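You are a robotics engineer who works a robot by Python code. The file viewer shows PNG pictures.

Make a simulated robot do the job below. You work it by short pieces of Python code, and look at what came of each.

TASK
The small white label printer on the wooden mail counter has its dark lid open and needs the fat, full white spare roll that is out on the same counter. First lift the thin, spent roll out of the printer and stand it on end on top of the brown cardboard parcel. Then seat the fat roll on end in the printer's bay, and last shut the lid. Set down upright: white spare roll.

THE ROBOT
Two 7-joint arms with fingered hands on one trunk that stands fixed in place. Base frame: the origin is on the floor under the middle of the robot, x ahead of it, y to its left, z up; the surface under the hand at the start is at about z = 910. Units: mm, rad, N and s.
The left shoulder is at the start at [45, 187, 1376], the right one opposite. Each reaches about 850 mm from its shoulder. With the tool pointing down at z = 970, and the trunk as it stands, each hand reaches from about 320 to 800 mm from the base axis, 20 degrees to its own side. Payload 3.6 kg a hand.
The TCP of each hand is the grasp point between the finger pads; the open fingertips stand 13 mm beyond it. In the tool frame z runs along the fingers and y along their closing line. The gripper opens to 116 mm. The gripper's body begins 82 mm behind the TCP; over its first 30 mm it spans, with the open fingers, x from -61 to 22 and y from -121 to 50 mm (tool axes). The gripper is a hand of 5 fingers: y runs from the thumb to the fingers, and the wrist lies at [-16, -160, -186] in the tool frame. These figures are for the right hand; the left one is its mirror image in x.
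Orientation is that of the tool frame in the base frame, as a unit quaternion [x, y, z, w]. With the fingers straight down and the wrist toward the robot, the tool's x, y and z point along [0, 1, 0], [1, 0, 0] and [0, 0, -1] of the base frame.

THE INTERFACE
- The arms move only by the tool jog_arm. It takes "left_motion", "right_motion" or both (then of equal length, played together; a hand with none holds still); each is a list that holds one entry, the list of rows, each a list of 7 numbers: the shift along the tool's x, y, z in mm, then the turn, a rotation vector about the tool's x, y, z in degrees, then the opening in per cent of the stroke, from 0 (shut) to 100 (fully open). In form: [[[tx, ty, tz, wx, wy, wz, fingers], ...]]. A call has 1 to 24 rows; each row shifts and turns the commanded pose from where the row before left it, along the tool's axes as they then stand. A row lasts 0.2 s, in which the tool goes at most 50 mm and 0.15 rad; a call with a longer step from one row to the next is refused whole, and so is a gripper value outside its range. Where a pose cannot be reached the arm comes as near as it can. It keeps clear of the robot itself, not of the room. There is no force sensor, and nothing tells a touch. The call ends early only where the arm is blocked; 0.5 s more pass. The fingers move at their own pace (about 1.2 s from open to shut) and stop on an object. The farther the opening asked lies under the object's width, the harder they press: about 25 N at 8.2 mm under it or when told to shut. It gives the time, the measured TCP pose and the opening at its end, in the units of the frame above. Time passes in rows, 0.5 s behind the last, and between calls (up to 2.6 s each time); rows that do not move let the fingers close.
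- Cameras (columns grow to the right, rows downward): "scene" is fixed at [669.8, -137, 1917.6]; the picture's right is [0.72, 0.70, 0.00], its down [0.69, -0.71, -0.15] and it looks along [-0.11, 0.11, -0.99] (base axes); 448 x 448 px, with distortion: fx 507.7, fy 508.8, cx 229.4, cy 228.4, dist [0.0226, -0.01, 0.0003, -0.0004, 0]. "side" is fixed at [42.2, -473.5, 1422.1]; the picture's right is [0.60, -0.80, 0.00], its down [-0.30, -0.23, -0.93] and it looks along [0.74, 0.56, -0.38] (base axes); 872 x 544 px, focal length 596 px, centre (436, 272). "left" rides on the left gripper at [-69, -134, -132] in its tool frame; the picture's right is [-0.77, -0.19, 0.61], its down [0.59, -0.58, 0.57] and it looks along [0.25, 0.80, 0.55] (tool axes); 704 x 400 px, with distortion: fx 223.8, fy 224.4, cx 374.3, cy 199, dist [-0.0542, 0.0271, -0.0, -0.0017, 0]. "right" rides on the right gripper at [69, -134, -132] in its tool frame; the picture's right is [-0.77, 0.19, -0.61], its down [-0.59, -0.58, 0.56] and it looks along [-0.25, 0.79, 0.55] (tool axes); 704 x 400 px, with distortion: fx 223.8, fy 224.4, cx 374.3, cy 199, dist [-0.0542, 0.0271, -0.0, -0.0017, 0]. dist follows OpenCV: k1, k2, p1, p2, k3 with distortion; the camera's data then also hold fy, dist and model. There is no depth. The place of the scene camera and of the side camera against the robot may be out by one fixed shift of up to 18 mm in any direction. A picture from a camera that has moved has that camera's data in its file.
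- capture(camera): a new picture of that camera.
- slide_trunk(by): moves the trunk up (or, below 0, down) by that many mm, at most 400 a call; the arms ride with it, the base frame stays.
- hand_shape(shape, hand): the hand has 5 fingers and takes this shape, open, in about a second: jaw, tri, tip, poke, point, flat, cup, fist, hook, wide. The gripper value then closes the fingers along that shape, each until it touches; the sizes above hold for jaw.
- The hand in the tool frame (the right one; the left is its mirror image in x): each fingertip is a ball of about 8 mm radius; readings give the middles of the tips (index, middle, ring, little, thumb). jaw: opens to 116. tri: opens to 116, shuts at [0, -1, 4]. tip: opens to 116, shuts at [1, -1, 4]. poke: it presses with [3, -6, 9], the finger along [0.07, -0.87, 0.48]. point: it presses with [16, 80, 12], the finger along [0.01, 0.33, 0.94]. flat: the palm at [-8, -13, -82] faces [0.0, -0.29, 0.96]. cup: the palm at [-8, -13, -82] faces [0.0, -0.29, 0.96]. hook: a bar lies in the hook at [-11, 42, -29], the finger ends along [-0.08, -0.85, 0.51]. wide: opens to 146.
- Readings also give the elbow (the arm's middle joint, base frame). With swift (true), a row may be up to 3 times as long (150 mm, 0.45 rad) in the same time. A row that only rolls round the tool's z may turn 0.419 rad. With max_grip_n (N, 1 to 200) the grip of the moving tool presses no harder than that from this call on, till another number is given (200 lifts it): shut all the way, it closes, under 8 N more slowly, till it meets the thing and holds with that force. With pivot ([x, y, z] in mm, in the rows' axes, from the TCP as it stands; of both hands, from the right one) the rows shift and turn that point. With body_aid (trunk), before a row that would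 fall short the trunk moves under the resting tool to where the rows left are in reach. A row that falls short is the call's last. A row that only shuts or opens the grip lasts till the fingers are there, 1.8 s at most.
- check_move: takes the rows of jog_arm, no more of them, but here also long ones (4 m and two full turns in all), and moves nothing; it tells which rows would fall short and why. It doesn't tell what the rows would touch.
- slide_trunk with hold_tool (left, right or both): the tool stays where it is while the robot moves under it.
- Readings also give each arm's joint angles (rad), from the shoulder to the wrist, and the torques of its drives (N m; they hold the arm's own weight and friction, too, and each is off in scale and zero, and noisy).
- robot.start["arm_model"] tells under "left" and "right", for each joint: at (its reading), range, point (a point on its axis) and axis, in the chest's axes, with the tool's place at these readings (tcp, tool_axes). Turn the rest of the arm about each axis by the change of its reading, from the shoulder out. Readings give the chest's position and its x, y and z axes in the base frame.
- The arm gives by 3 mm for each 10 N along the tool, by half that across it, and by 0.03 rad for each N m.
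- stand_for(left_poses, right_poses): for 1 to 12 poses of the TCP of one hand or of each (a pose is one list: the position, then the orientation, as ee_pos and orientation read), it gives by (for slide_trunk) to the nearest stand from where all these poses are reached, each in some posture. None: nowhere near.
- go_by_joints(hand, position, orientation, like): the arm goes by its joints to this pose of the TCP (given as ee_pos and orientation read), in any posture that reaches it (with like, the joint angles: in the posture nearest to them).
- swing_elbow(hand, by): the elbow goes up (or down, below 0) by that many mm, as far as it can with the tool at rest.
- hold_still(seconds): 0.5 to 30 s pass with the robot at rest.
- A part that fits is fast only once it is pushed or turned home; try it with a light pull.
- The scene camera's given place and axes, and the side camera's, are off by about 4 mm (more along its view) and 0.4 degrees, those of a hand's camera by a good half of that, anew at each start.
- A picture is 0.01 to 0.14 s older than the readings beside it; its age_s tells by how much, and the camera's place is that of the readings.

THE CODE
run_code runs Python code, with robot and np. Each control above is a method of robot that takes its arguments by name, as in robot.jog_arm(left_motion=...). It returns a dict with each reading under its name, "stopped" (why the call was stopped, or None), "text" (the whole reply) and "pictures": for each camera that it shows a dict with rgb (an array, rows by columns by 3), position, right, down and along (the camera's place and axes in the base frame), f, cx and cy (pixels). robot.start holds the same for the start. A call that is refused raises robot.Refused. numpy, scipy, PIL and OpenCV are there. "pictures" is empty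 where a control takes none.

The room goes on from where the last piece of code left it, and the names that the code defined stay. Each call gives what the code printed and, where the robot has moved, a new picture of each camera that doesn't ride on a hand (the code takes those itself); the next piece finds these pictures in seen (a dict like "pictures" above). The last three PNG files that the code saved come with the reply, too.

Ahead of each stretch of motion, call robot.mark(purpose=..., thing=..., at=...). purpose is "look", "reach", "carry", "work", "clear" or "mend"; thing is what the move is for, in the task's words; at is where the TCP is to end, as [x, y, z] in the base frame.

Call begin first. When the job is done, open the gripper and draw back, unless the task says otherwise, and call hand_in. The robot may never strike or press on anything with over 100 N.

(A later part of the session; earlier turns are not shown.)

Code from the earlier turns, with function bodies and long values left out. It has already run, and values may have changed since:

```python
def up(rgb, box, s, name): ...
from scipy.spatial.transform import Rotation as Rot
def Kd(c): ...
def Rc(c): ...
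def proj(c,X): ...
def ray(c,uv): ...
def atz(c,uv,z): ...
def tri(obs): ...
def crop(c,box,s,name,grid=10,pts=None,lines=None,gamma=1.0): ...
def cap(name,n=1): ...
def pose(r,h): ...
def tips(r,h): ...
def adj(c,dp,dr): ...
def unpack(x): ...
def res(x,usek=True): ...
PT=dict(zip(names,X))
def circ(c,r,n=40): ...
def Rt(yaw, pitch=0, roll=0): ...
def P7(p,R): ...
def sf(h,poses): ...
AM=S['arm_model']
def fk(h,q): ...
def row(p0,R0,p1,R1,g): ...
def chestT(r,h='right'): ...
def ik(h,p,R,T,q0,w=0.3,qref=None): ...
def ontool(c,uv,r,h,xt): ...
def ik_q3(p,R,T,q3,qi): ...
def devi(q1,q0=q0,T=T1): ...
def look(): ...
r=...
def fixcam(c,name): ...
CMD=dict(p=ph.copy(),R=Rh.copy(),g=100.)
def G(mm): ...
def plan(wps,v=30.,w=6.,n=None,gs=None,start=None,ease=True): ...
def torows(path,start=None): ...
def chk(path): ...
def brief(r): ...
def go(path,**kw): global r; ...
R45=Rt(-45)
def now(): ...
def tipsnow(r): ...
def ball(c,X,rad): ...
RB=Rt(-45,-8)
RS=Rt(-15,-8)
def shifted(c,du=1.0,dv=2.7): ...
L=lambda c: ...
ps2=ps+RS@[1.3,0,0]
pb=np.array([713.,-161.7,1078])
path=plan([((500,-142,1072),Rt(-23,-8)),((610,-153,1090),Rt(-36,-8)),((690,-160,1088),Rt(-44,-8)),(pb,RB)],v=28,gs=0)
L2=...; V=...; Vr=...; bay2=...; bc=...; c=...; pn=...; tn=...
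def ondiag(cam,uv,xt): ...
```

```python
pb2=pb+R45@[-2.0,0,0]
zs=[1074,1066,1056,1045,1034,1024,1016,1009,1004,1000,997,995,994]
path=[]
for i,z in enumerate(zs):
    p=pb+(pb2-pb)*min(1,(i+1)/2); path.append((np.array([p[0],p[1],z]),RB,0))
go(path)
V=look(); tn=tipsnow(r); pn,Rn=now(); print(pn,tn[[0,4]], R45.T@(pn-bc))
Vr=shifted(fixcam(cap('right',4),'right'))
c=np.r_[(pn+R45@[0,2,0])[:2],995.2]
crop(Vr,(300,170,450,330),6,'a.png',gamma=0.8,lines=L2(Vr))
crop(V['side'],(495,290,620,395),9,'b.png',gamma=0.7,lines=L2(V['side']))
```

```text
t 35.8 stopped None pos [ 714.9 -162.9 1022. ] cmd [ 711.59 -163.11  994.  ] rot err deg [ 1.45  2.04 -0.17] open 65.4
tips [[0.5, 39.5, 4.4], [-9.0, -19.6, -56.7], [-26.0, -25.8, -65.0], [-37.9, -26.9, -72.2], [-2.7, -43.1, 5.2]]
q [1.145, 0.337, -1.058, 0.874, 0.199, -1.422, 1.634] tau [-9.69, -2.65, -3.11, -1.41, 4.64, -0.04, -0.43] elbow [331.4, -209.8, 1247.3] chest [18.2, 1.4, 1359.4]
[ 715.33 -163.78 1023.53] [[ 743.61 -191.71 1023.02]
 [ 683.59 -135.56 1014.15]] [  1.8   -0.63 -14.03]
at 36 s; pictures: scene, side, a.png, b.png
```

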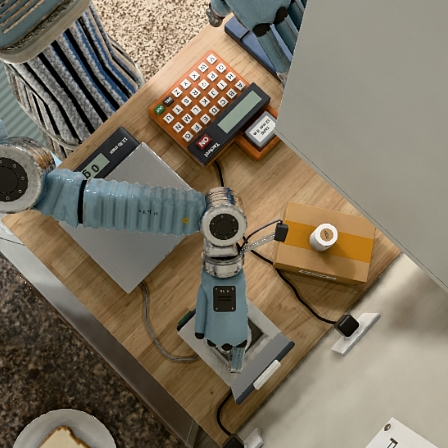

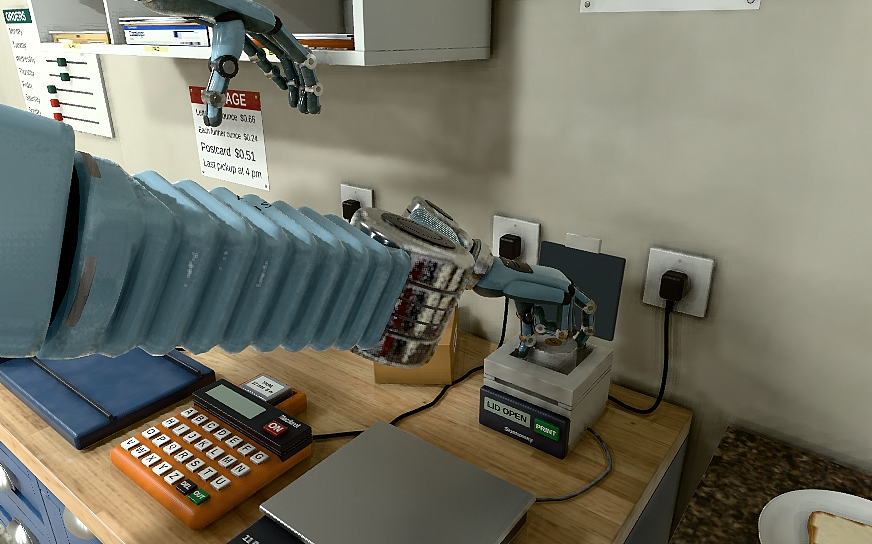

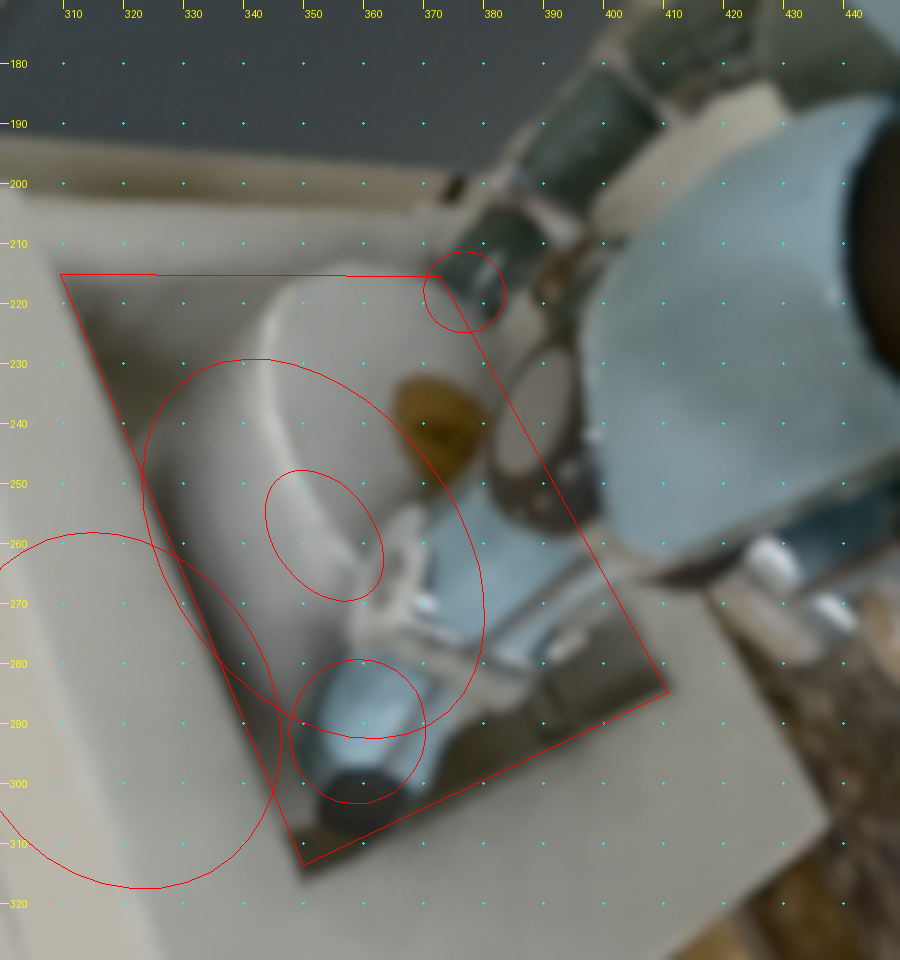

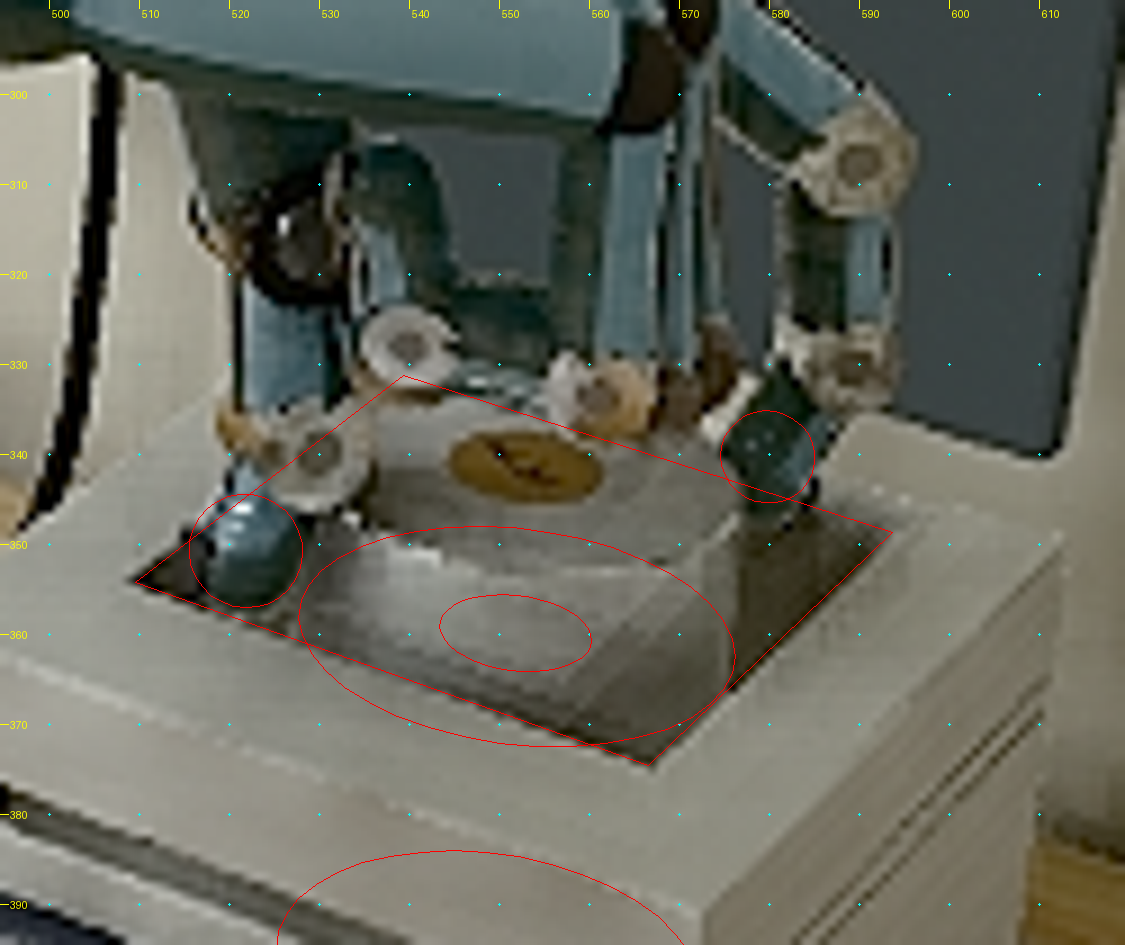

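```python
def jac(r):
    q=np.array(r['right_joint angles']); T=chestT(r); m=AM['right']
    R=np.eye(3); t=np.zeros(3); ax=[];pt=[]
    for i in range(7):
        a=np.array(m['axis'][i]); a/=np.linalg.norm(a); p=np.array(m['point'][i])
        pt.append(T[0]+T[1]@(R@p+t)); ax.append(T[1]@R@a)
        Ri=Rot.from_rotvec(a*(q[i]-m['at'][i])).as_matrix(); t=R@(p-Ri@p)+t; R=R@Ri
    return np.array(ax),np.array(pt)
def force_at(r,X,base):
    ax,pt=jac(r); J=np.cross(ax,(X-pt)/1000); d=np.array(r['right_joint torques'])-base
    w=1/np.array([1.0,.5,.5,.4,.15,.1,.04])
    Fv=np.linalg.lstsq(J*w[:,None],-d*w,rcond=None)[0]; return Fv,(J@Fv+d)
base=np.array([18.9,4.4,3.9,3.0,-1.65,-0.05,-0.04])
for nm,X in [('thumb',tn[4]),('thumb left',tn[4]+[0,10,-5]),('thumb front',tn[4]+[-10,0,-5]),('thumb corner',tn[4]+[-9,9,-5]),('index',tn[0]),('roll',pn-[0,0,56]),('cam',pn+Rn@[69,-134,-132])]:
    print(nm,*force_at(r,X,base))
Vs=fixcam(cap('side',8),'side'); Vr=shifted(fixcam(cap('right',8),'right'))
crop(Vs,(500,320,560,375),18,'a.png',gamma=0.6,lines=[bay2])
crop(Vr,(330,255,400,325),15,'b.png',gamma=0.6,lines=[bay2])
crop(V['left'],(490,130,620,240),8,'c.png',gamma=0.7,lines=[bay2])
```

```text
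thumb [ 0.37 -0.57 46.  ] [-0.26  0.09 -0.32  0.21  0.06 -0.14  0.08]
thumb left [-1.95 -1.49 47.65] [-0.19  0.41  0.09  0.25  0.38 -0.38  0.19]
thumb front [ 3.08 -0.43 45.99] [ 0.24  0.25 -0.18  0.13  0.02  0.09 -0.04]
thumb corner [ 0.88 -1.35 47.74] [ 0.43  0.65  0.23  0.15  0.26 -0.16  0.08]
index [-1.34  1.89 34.41] [-5.51 -2.17 -3.43 -0.23 -0.69 -0.04  0.04]
roll [-1.8   1.33 40.89] [-2.62 -1.47 -1.9   0.31 -0.36 -0.17  0.07]
cam [-57.   -28.4   44.61] [-17.15   2.06  -0.64   1.77   5.97   0.21   0.33]
at 36 s; pictures: a.png, b.png, c.png
```

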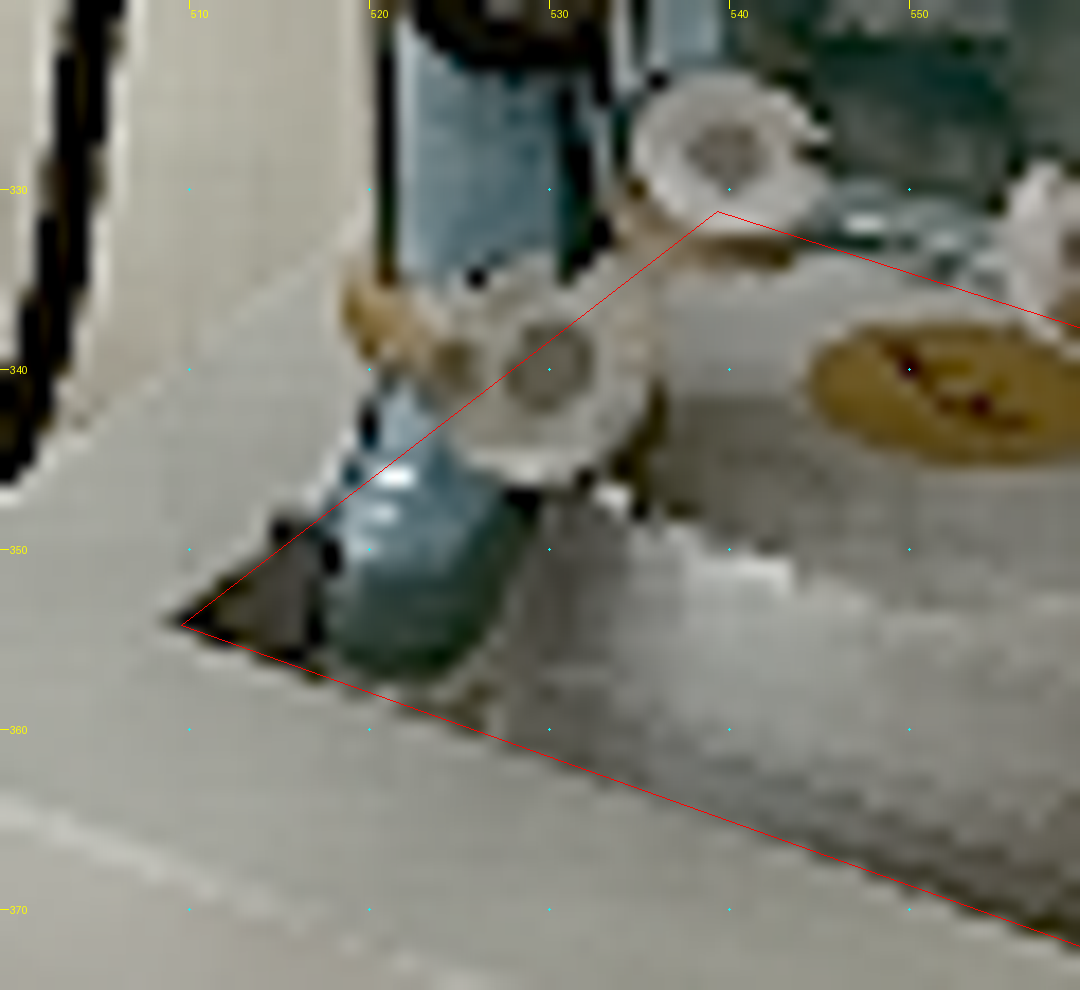

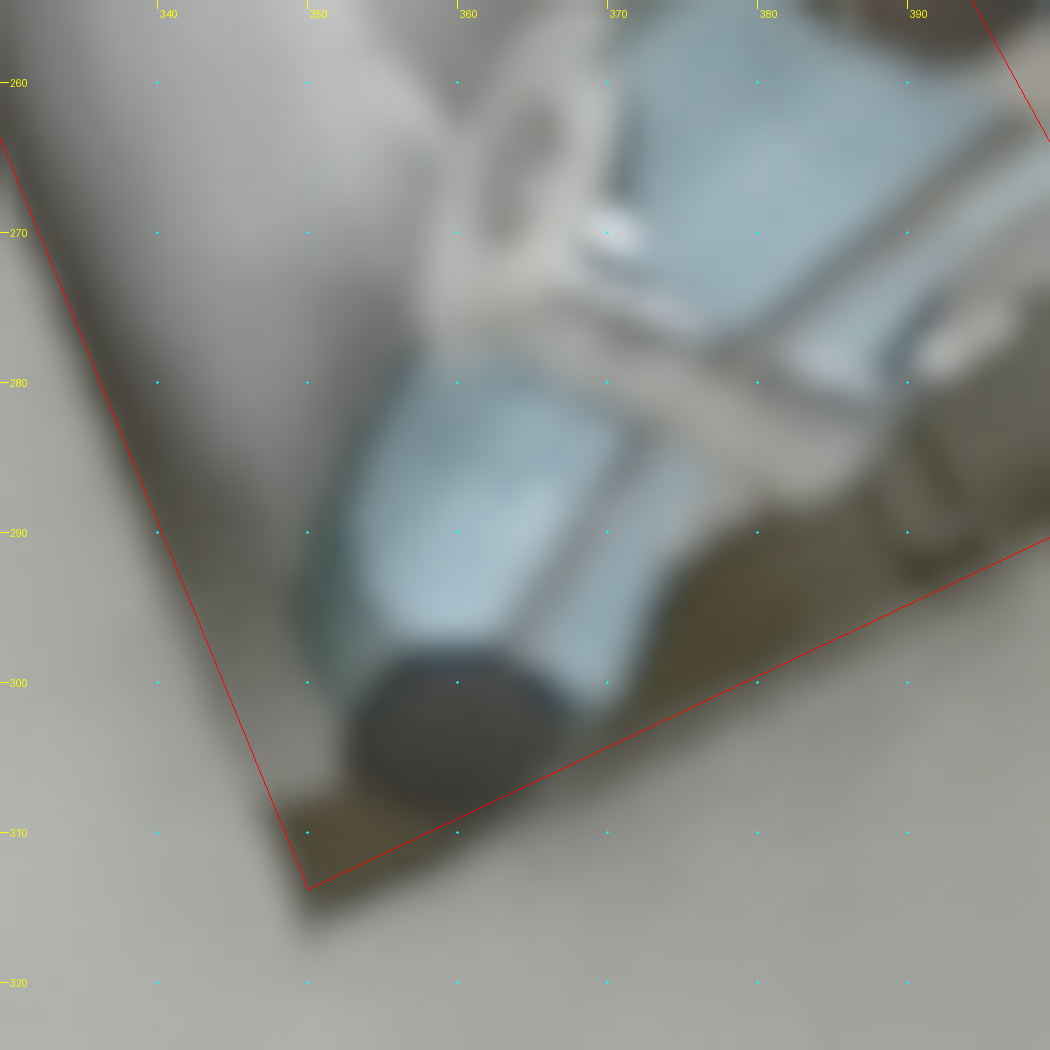

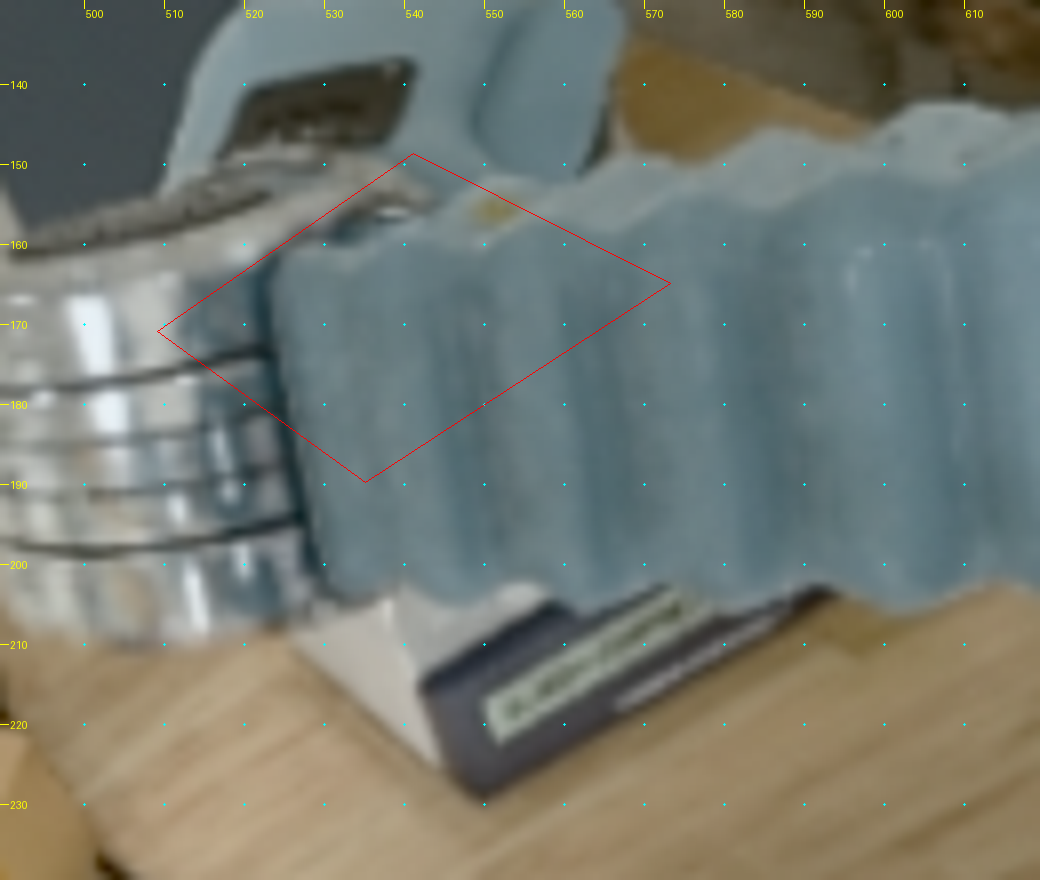

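```python
for nm,a,b in [('corner',(508.7,354),(350,316.5)),('nail',(515.5,352),(359.7,303.8)),('ball',(521.8,351.3),(360,292.5)),('core',(553,341.3),(374.5,243))]:
    X,e=tri([(Vs,a),(Vr,b)]); print(nm,X,e,R45.T@(X-bc))
print('thumb model',R45.T@(tn[4]-bc),'index',R45.T@(tn[0]-bc))
print('DIP now',ondiag(V['side'],(589,330.5),-4),' DIP at spent grasp',ondiag(V['side'],(586.5,352),-5))
```

```text
corner [ 670.96 -122.34 1009.95] [[-0.2, 0.2], [0.2, -0.6]] [ -0.27 -61.31  -0.45]
nail [ 675.2  -130.67 1014.33] [[0.0, -0.0], [-0.0, 0.1]] [ -3.16 -52.42  -4.83]
ball [ 682.6  -136.09 1013.87] [[-0.0, 0.0], [0.0, -0.1]] [ -1.76 -43.35  -4.37]
core [ 715.38 -165.4  1025.06] [[0.1, -0.1], [-0.1, 0.2]] [  0.69   0.55 -15.56]
thumb model [ -0.68 -43.03  -4.65] index [  2.04  39.12 -13.52]
DIP now [ -4.    48.16 -31.16]  DIP at spent grasp [-5.   47.56  1.53]
at 36 s; pictures: none, as the robot has not moved
```

```python
robot.mark(purpose='mend',thing='fat white spare roll',at=[714,-165,1017])
pb3=pb2+R45@[0.8,3.0,0]
W=lambda p,z:(np.array([p[0],p[1],float(z)]),RB,0)
path=[W(pb2,1008),W(pb2,1021),W(pb2,1029),W((pb2+pb3)/2,1032),W(pb3,1032),W(pb3,1030),W(pb3,1026),W(pb3,1022),W(pb3,1019),W(pb3,1017)]
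go(path)
def status():
    global V,tn,pn,Rn,Vr,Vs
    V=look(); tn=tipsnow(r); pn,Rn=now(); Vr=shifted(V['right']); Vs=V['side']
    print('TCP',R45.T@(pn-bc),'thumb',R45.T@(tn[4]-bc),'index',R45.T@(tn[0]-bc)); print('force',*force_at(r,pn,base))
status()
crop(Vr,(300,170,450,330),6,'a.png',gamma=0.8,lines=[bay2])
crop(Vs,(495,290,620,395),9,'b.png',gamma=0.7,lines=[bay2])
```

```text
t 38.0 stopped None pos [ 715.6 -165.4 1016.4] cmd [ 714.27 -164.67 1017.  ] rot err deg [-0.16  0.24 -0.37] open 66.2
tips [[0.5, 39.5, 4.4], [-9.0, -19.6, -56.7], [-26.0, -25.8, -65.0], [-37.9, -26.9, -72.2], [0.5, -41.5, 4.7]]
q [1.133, 0.346, -1.107, 0.909, 0.171, -1.435, 1.691] tau [19.41, 4.22, 3.87, 3.08, -1.68, -0.15, -0.06] elbow [333.0, -215.9, 1243.8] chest [24.8, 0.8, 1360.5]
TCP [ 1.11 -0.17 -6.86] thumb [  1.71 -40.61   3.57] index [ 1.48 39.56 -7.99]
force [ 0.9  -0.2  -0.86] [ 0.22 -0.07 -0.09 -0.08 -0.01  0.01 -0.01]
at 38 s; pictures: scene, side, a.png, b.png
```

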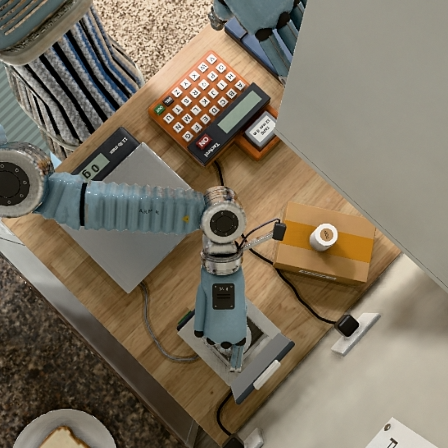

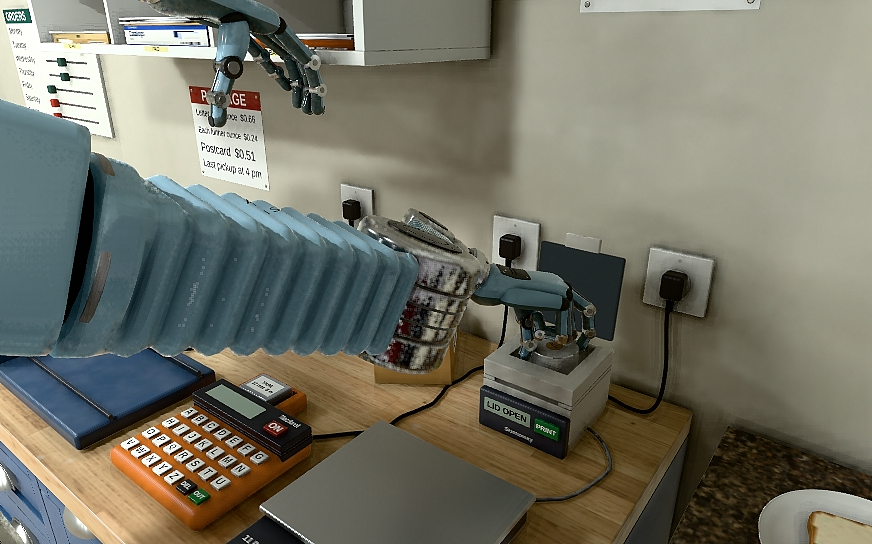

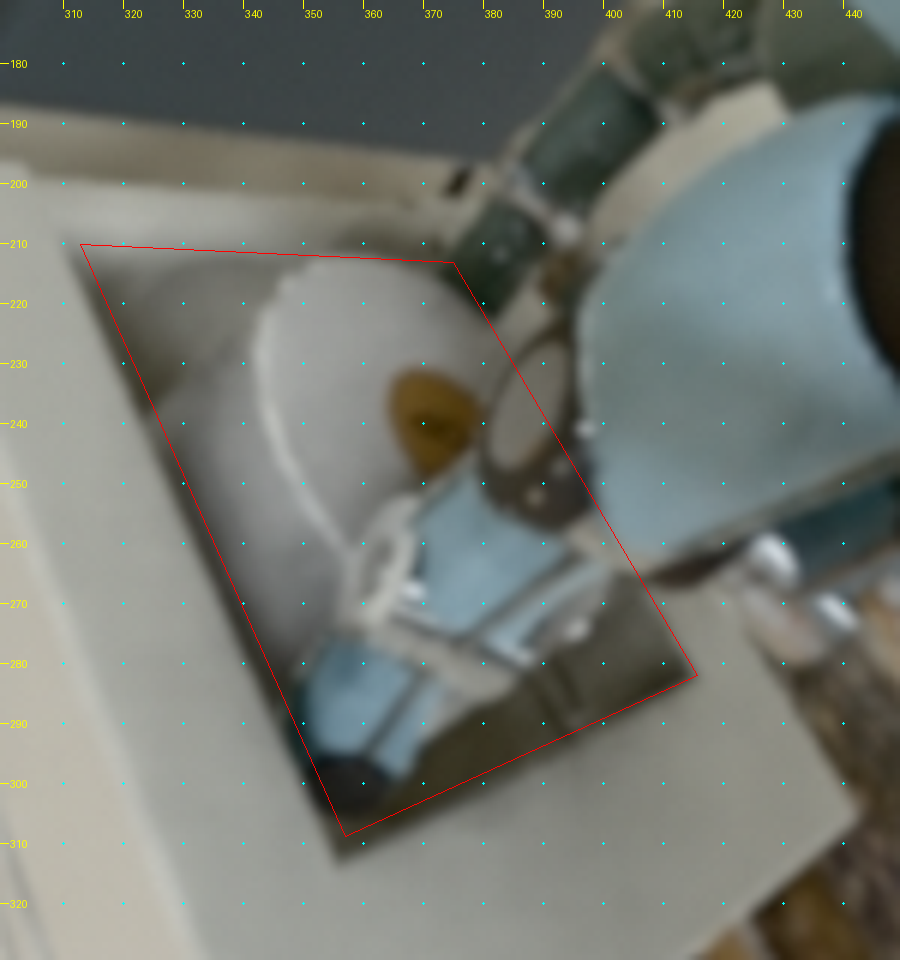

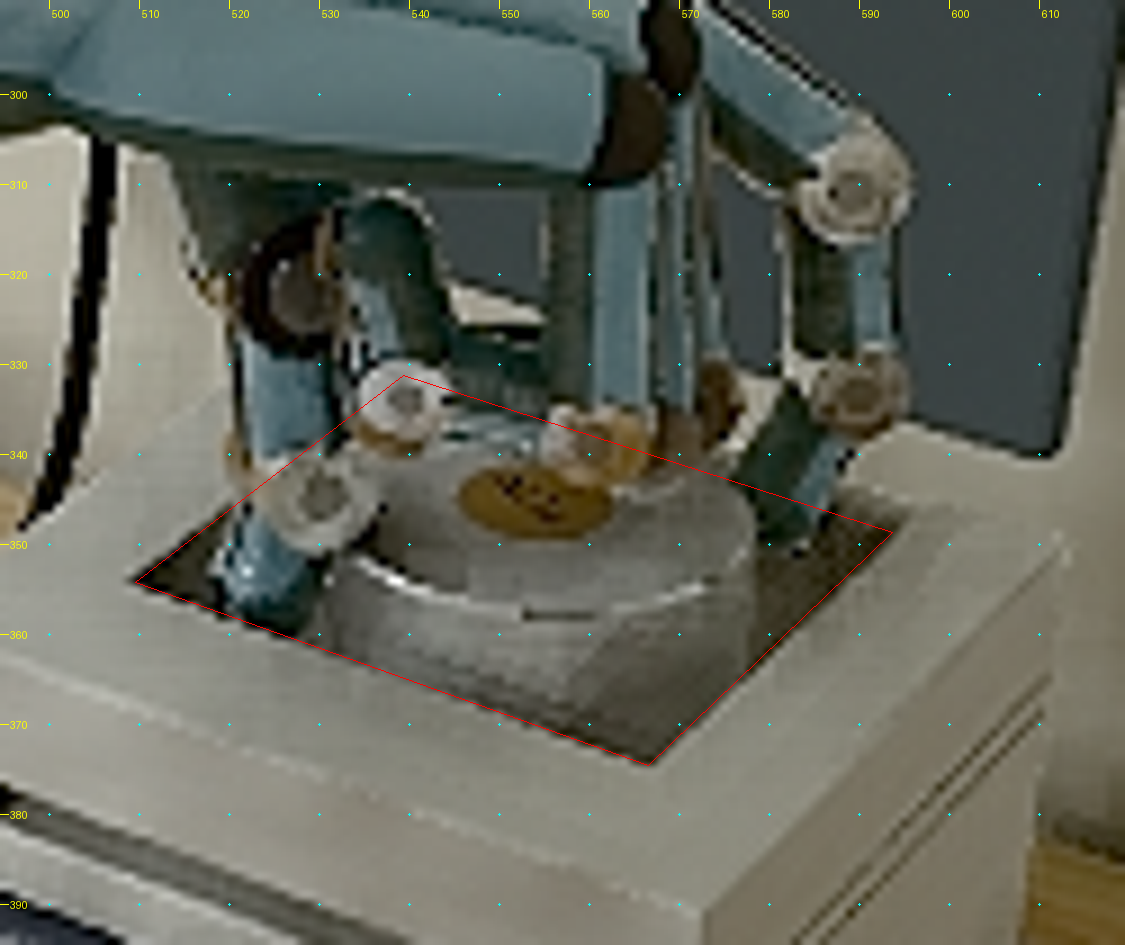

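```python
robot.mark(purpose='carry',thing='fat white spare roll',at=[713,-165,994])
pb4=pb3+R45@[-1.2,-0.8,0]
go([W((pb3+pb4)/2,1014),W(pb4,1010),W(pb4,1006),W(pb4,1003),W(pb4,1001)])
status()
crop(Vr,(300,170,450,330),6,'a.png',gamma=0.8,lines=[bay2])
crop(Vs,(495,290,620,395),9,'b.png',gamma=0.7,lines=[bay2])
```

```text
t 39.5 stopped None pos [ 712.2 -165.9  999.9] cmd [ 712.86 -164.95 1001.  ] rot err deg [-0.19 -0.01 -0.21] open 66.1
tips [[0.5, 39.5, 4.4], [-9.0, -19.6, -56.7], [-26.0, -25.8, -65.0], [-37.9, -26.9, -72.2], [-0.9, -41.5, 5.3]]
q [1.114, 0.328, -1.114, 0.876, 0.154, -1.405, 1.709] tau [19.36, 3.88, 3.7, 2.55, -1.63, -0.07, -0.09] elbow [325.5, -211.0, 1233.7] chest [24.8, 0.7, 1360.5]
TCP [-0.83  0.73  7.28] thumb [ -1.63 -39.63  18.3 ] index [-0.44 40.46  6.15]
force [ 0.33 -0.03  0.21] [ 0.71 -0.43 -0.15 -0.44 -0.06  0.02 -0.04]
at 39 s; pictures: scene, side, a.png, b.png
```

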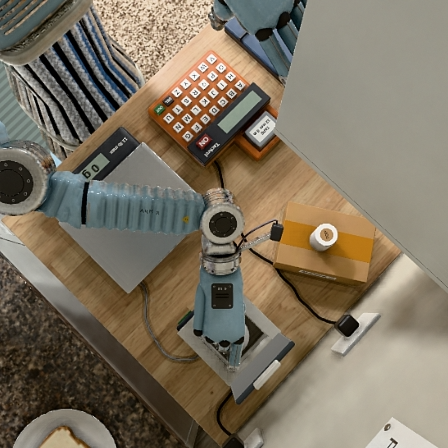

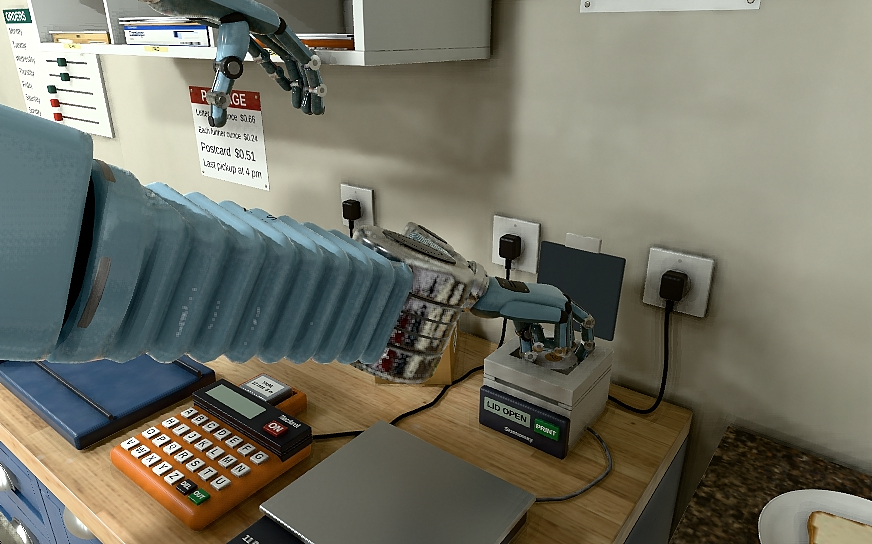

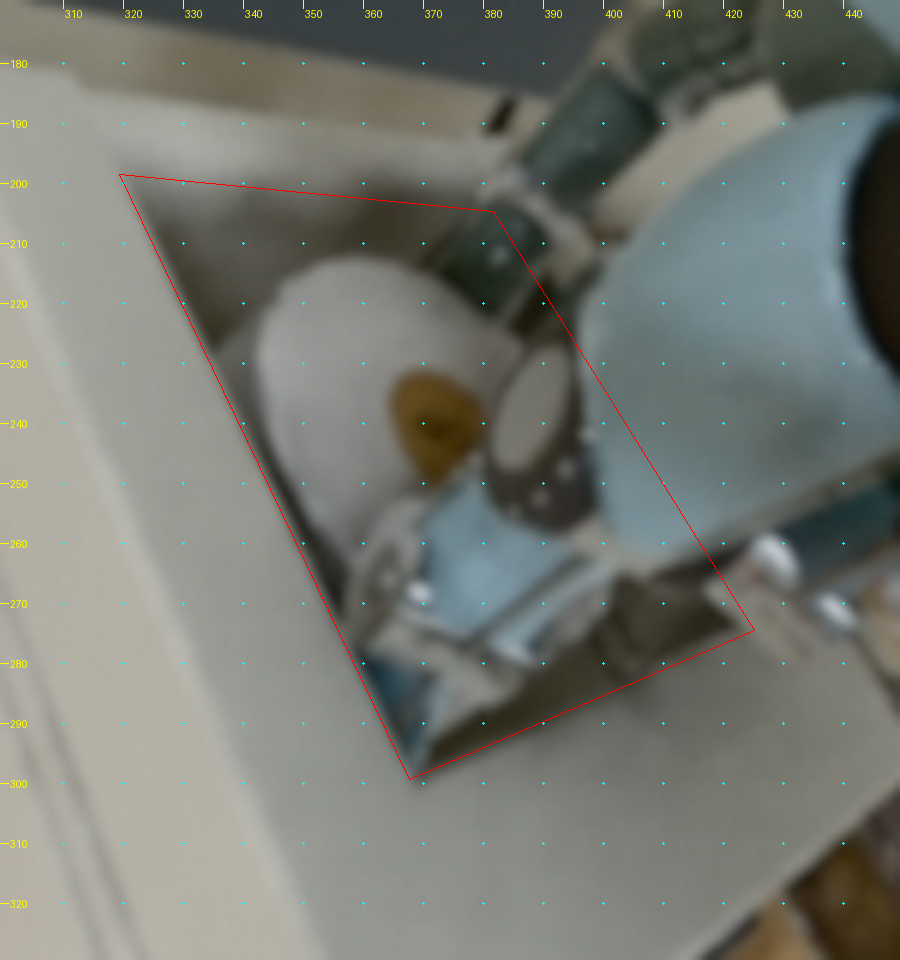

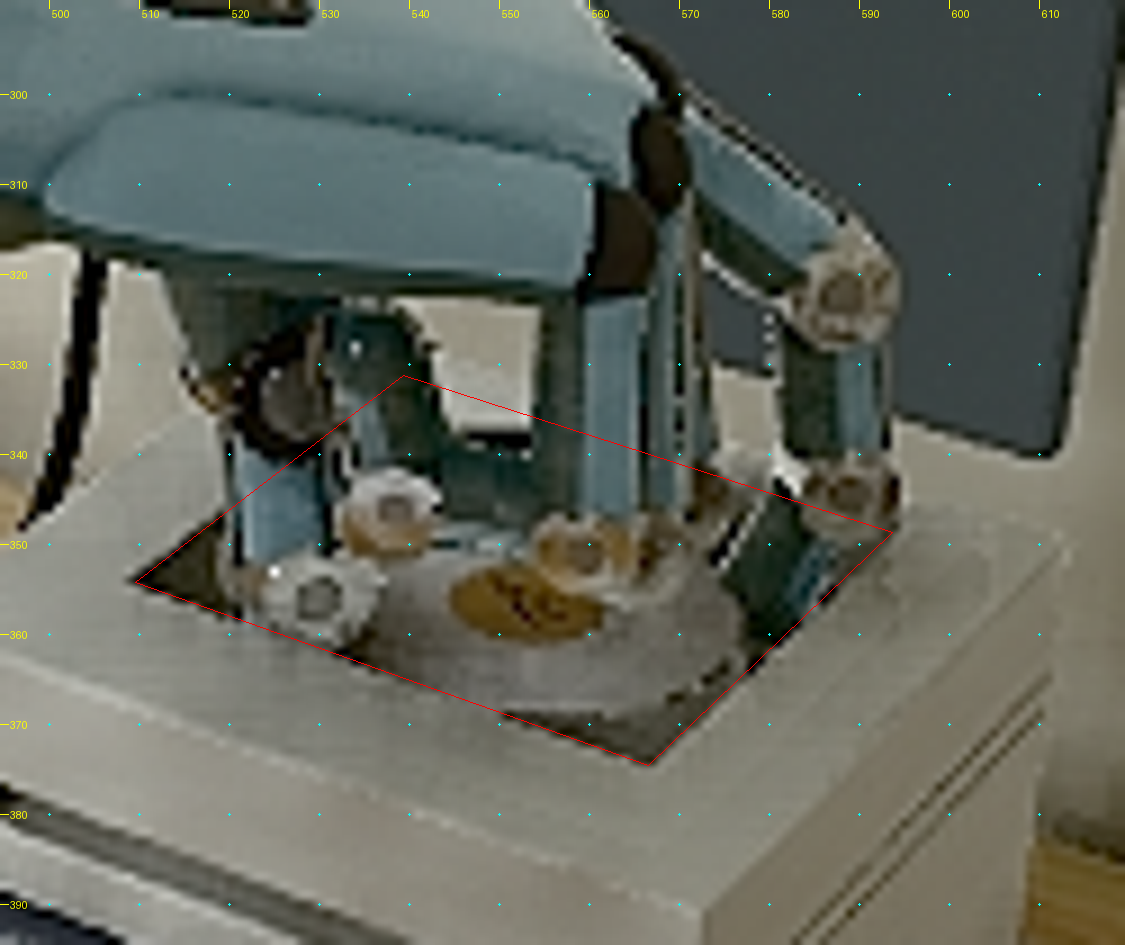

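```python
pb5=pb4+R45@[0,-0.7,0]
go([W(pb5,998.5),W(pb5,996),W(pb5,994.5),W(pb5,993.7)])
status()
for nm,X in [('thumb',tn[4]),('index',tn[0]+RB@[0,16,-12]),('roll',pn-[0,0,56])]: print(nm,*force_at(r,X,np.array([19.3,4.0,3.6,2.7,-1.65,-0.1,-0.07])))
crop(Vr,(300,170,450,330),6,'a.png',gamma=0.8,lines=[bay2])
crop(Vs,(495,290,620,395),9,'b.png',gamma=0.7,lines=[bay2,circ(PT['spent'],11.5)])
```

```text
t 40.4 stopped None pos [ 713.1 -165.1  997.2] cmd [ 712.36 -164.46  993.7 ] rot err deg [-0.16  0.24 -0.37] open 66.3
tips [[0.5, 39.5, 4.4], [-9.0, -19.6, -56.7], [-26.0, -25.8, -65.0], [-37.9, -26.9, -72.2], [-1.4, -41.4, 5.1]]
q [1.11, 0.318, -1.112, 0.857, 0.15, -1.395, 1.71] tau [14.97, 2.55, 2.81, 2.17, -0.52, -0.09, -0.22] elbow [326.8, -206.4, 1235.6] chest [24.3, 0.8, 1360.6]
TCP [ 0.19 -0.92 12.34] thumb [ -1.02 -41.23  23.07] index [ 0.5  38.82 11.28]
force [ 1.54 -0.25  5.85] [ 0.31 -0.54 -0.31 -0.43 -0.14  0.03 -0.06]
thumb [ 1.32 -0.4   6.62] [ 0.12 -0.04  0.21 -0.11 -0.01  0.03 -0.01]
index [ 0.69 -0.13  5.1 ] [-0.67 -0.33 -0.3  -0.17 -0.15 -0.03 -0.07]
roll [ 0.94 -0.17  5.78] [-0.28 -0.26 -0.05 -0.1  -0.08  0.03 -0.02]
at 40 s; pictures: scene, side, a.png, b.png
```

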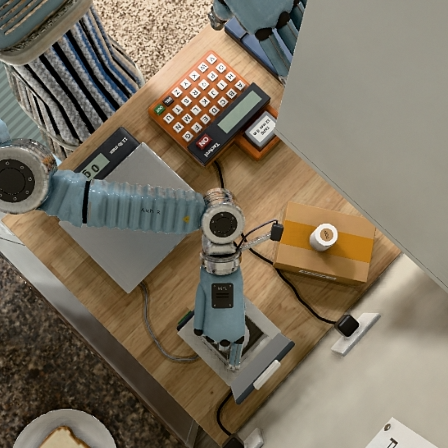

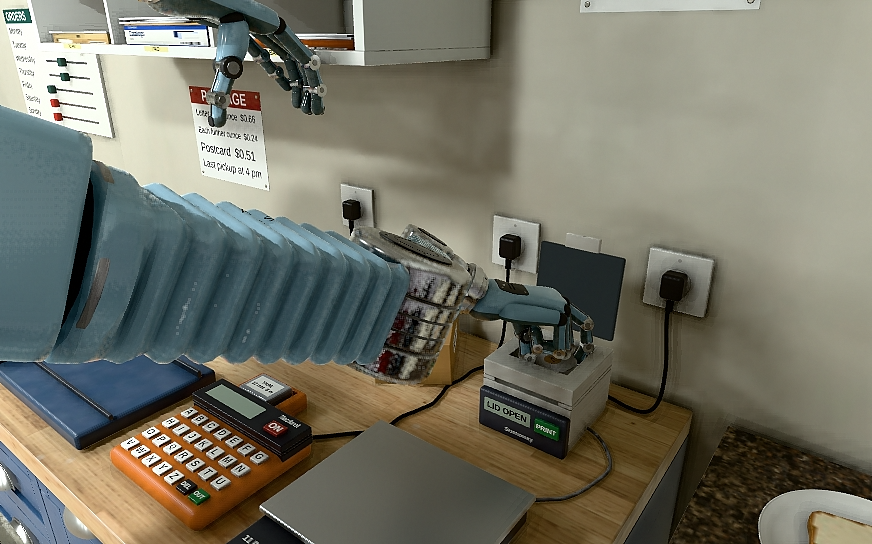

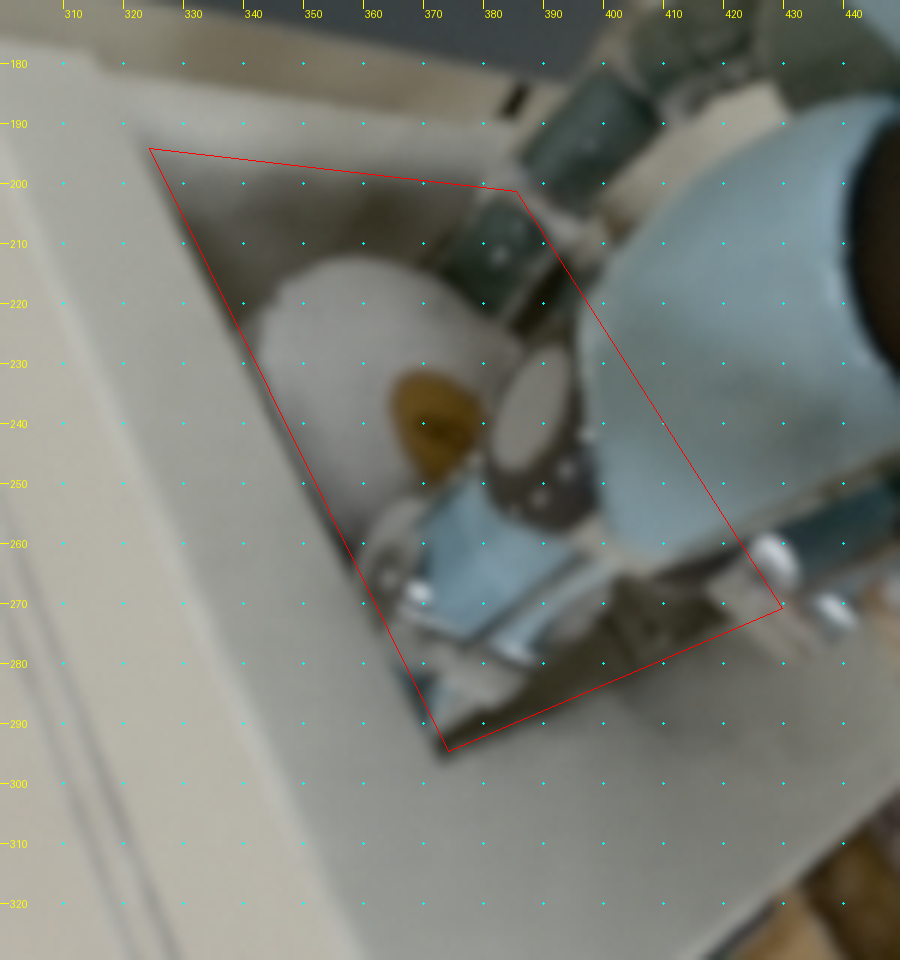

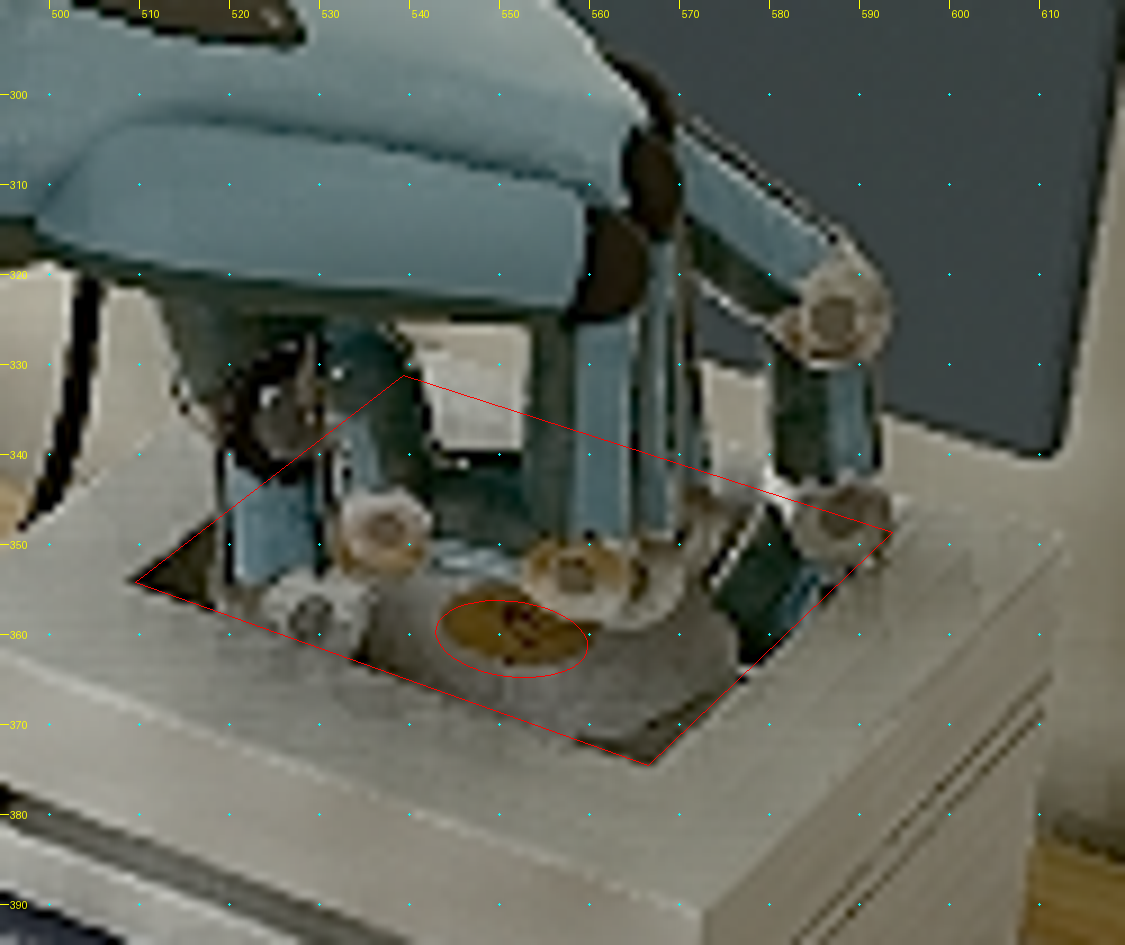

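```python
robot.mark(purpose='clear',thing='fat white spare roll',at=[712,-164,1040])
Wg=lambda p,z,g:(np.array([p[0],p[1],float(z)]),RB,G(g))
go([Wg(pb5,996,0),Wg(pb5,996,71),Wg(pb5,996,71)])
status()
crop(Vr,(300,170,450,330),6,'a.png',gamma=0.8,lines=[bay2])
crop(Vs,(495,290,620,395),9,'b.png',gamma=0.7,lines=[bay2,circ(PT['spent'],11.5)])
```

```text
t 41.5 stopped None pos [ 712.  -166.9  997.2] cmd [ 712.36 -164.46  996.  ] rot err deg [-0.16  0.24 -0.37] open 70.7
tips [[0.1, 41.9, 5.2], [-9.0, -19.6, -56.7], [-26.0, -25.8, -65.0], [-37.9, -26.9, -72.2], [-1.3, -41.6, 5.5]]
q [1.11, 0.323, -1.114, 0.867, 0.148, -1.4, 1.71] tau [16.37, 2.26, 3.19, 2.87, -0.6, -0.21, -0.22] elbow [327.6, -209.7, 1237.6] chest [24.7, 0.7, 1360.5]
TCP [-1.31 -0.37 12.7 ] thumb [ -2.44 -40.81  23.94] index [-1.45 41.84 12.02]
force [ 3.35 -1.22  3.28] [ 0.54 -0.34 -0.13 -0.35 -0.08  0.03 -0.05]
at 42 s; pictures: scene, side, a.png, b.png
```

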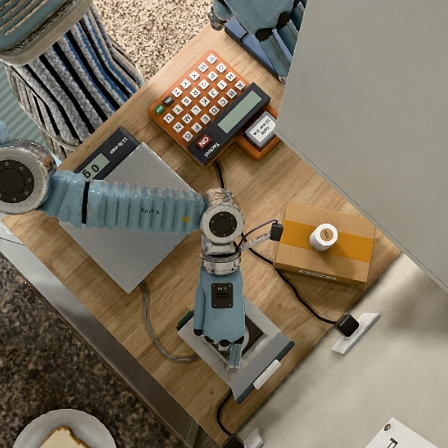

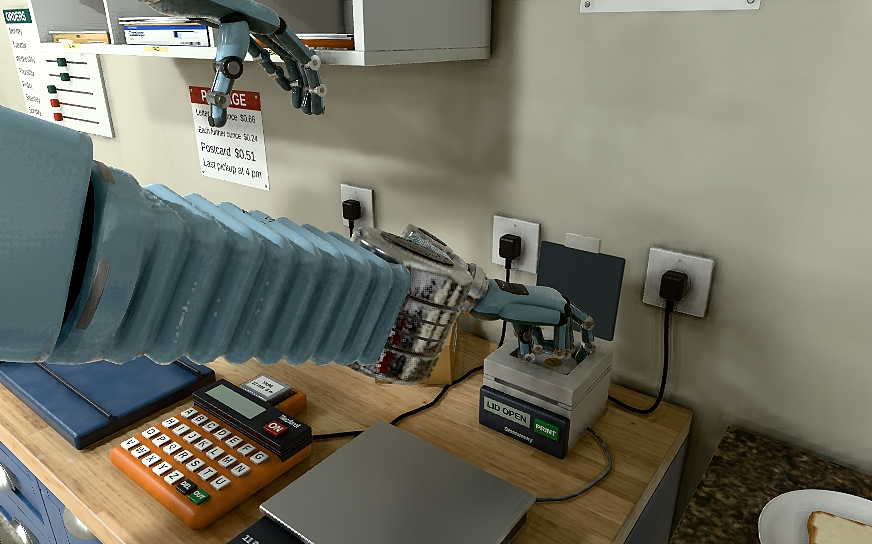

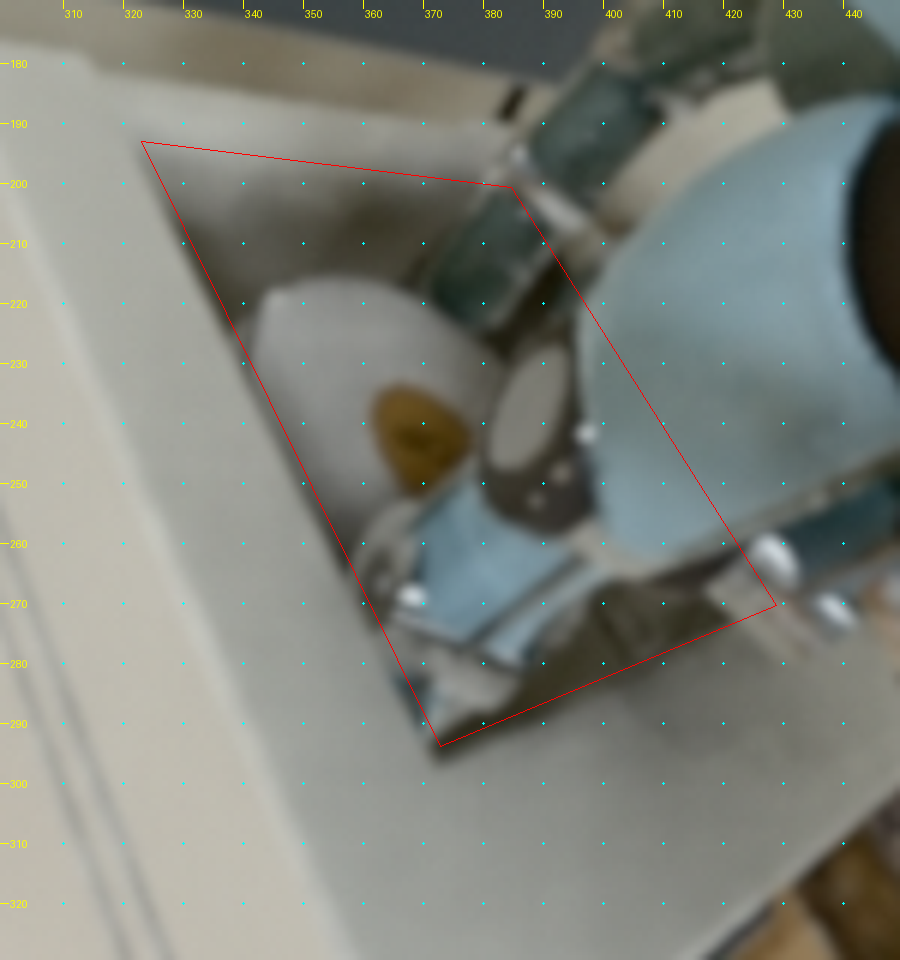

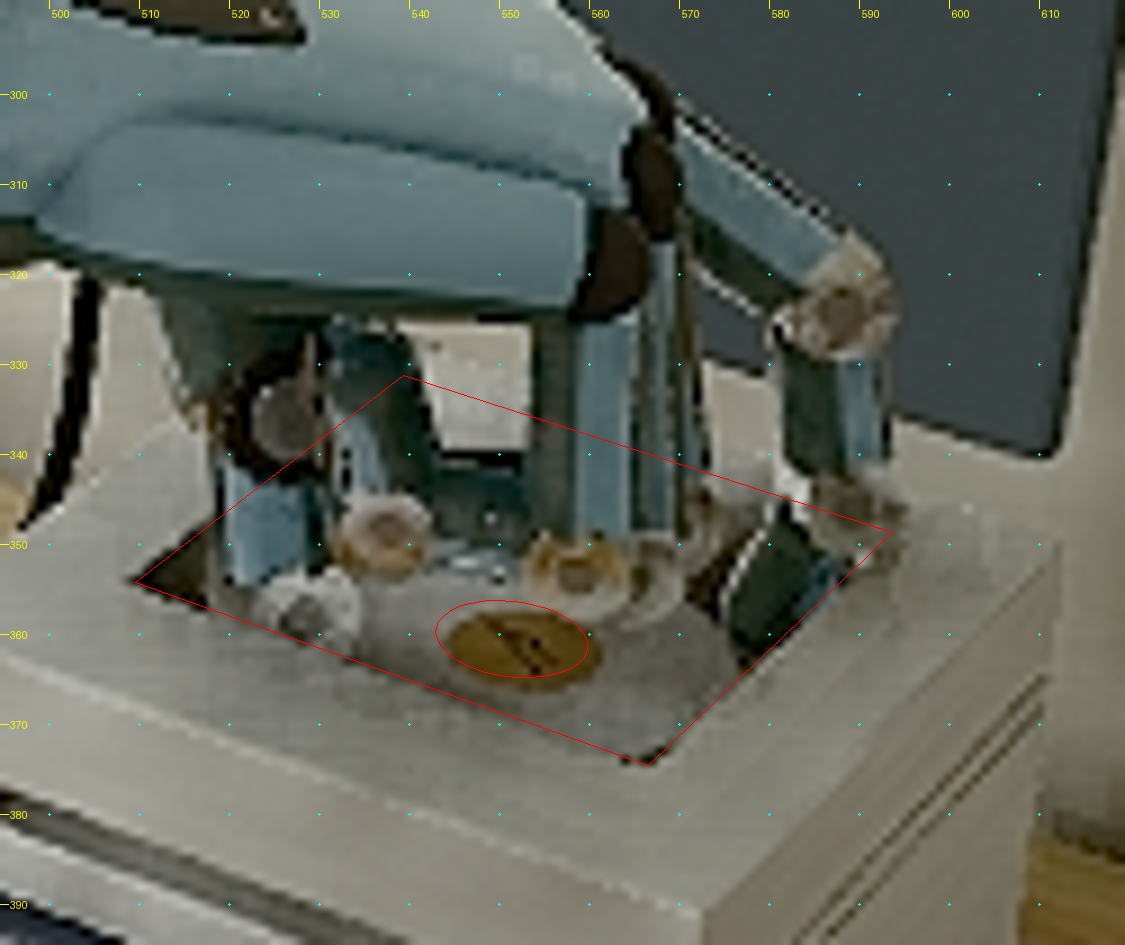

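```python
pb6=pb5+R45@[1.0,1.3,0]
go([Wg((pb5+pb6)/2,999,71),Wg(pb6,1004,71),Wg(pb6,1012,71),Wg(pb6,1022,71),Wg(pb6,1033,71),Wg(pb6,1042,71)])
status()
crop(Vr,(270,170,450,340),5.5,'a.png',gamma=0.8,lines=[bay2])
crop(Vs,(470,225,640,420),5.5,'b.png',gamma=0.7,lines=[bay2,circ(PT['spent'],11.5)])
```

```text
t 43.2 stopped None pos [ 714.1 -163.6 1041.1] cmd [ 713.99 -164.67 1042.  ] rot err deg [-0.08  0.04 -0.1 ] open 71.6
tips [[0.5, 43.0, 4.5], [-10.0, -21.6, -47.0], [-25.5, -26.0, -57.6], [-37.1, -28.2, -65.7], [-0.5, -43.8, 5.0]]
q [1.164, 0.391, -1.115, 0.995, 0.215, -1.496, 1.681] tau [18.24, 4.62, 4.35, 2.73, -1.32, -0.14, -0.13] elbow [335.2, -223.9, 1257.6] chest [24.6, 1.0, 1360.0]
TCP [  0.86  -1.13 -32.75] thumb [  0.51 -43.79 -21.62] index [  1.18  42.07 -34.36]
force [0.58 0.34 1.3 ] [ 0.42  0.26  0.71 -0.04  0.05  0.05 -0.05]
at 43 s; pictures: scene, side, a.png, b.png
```

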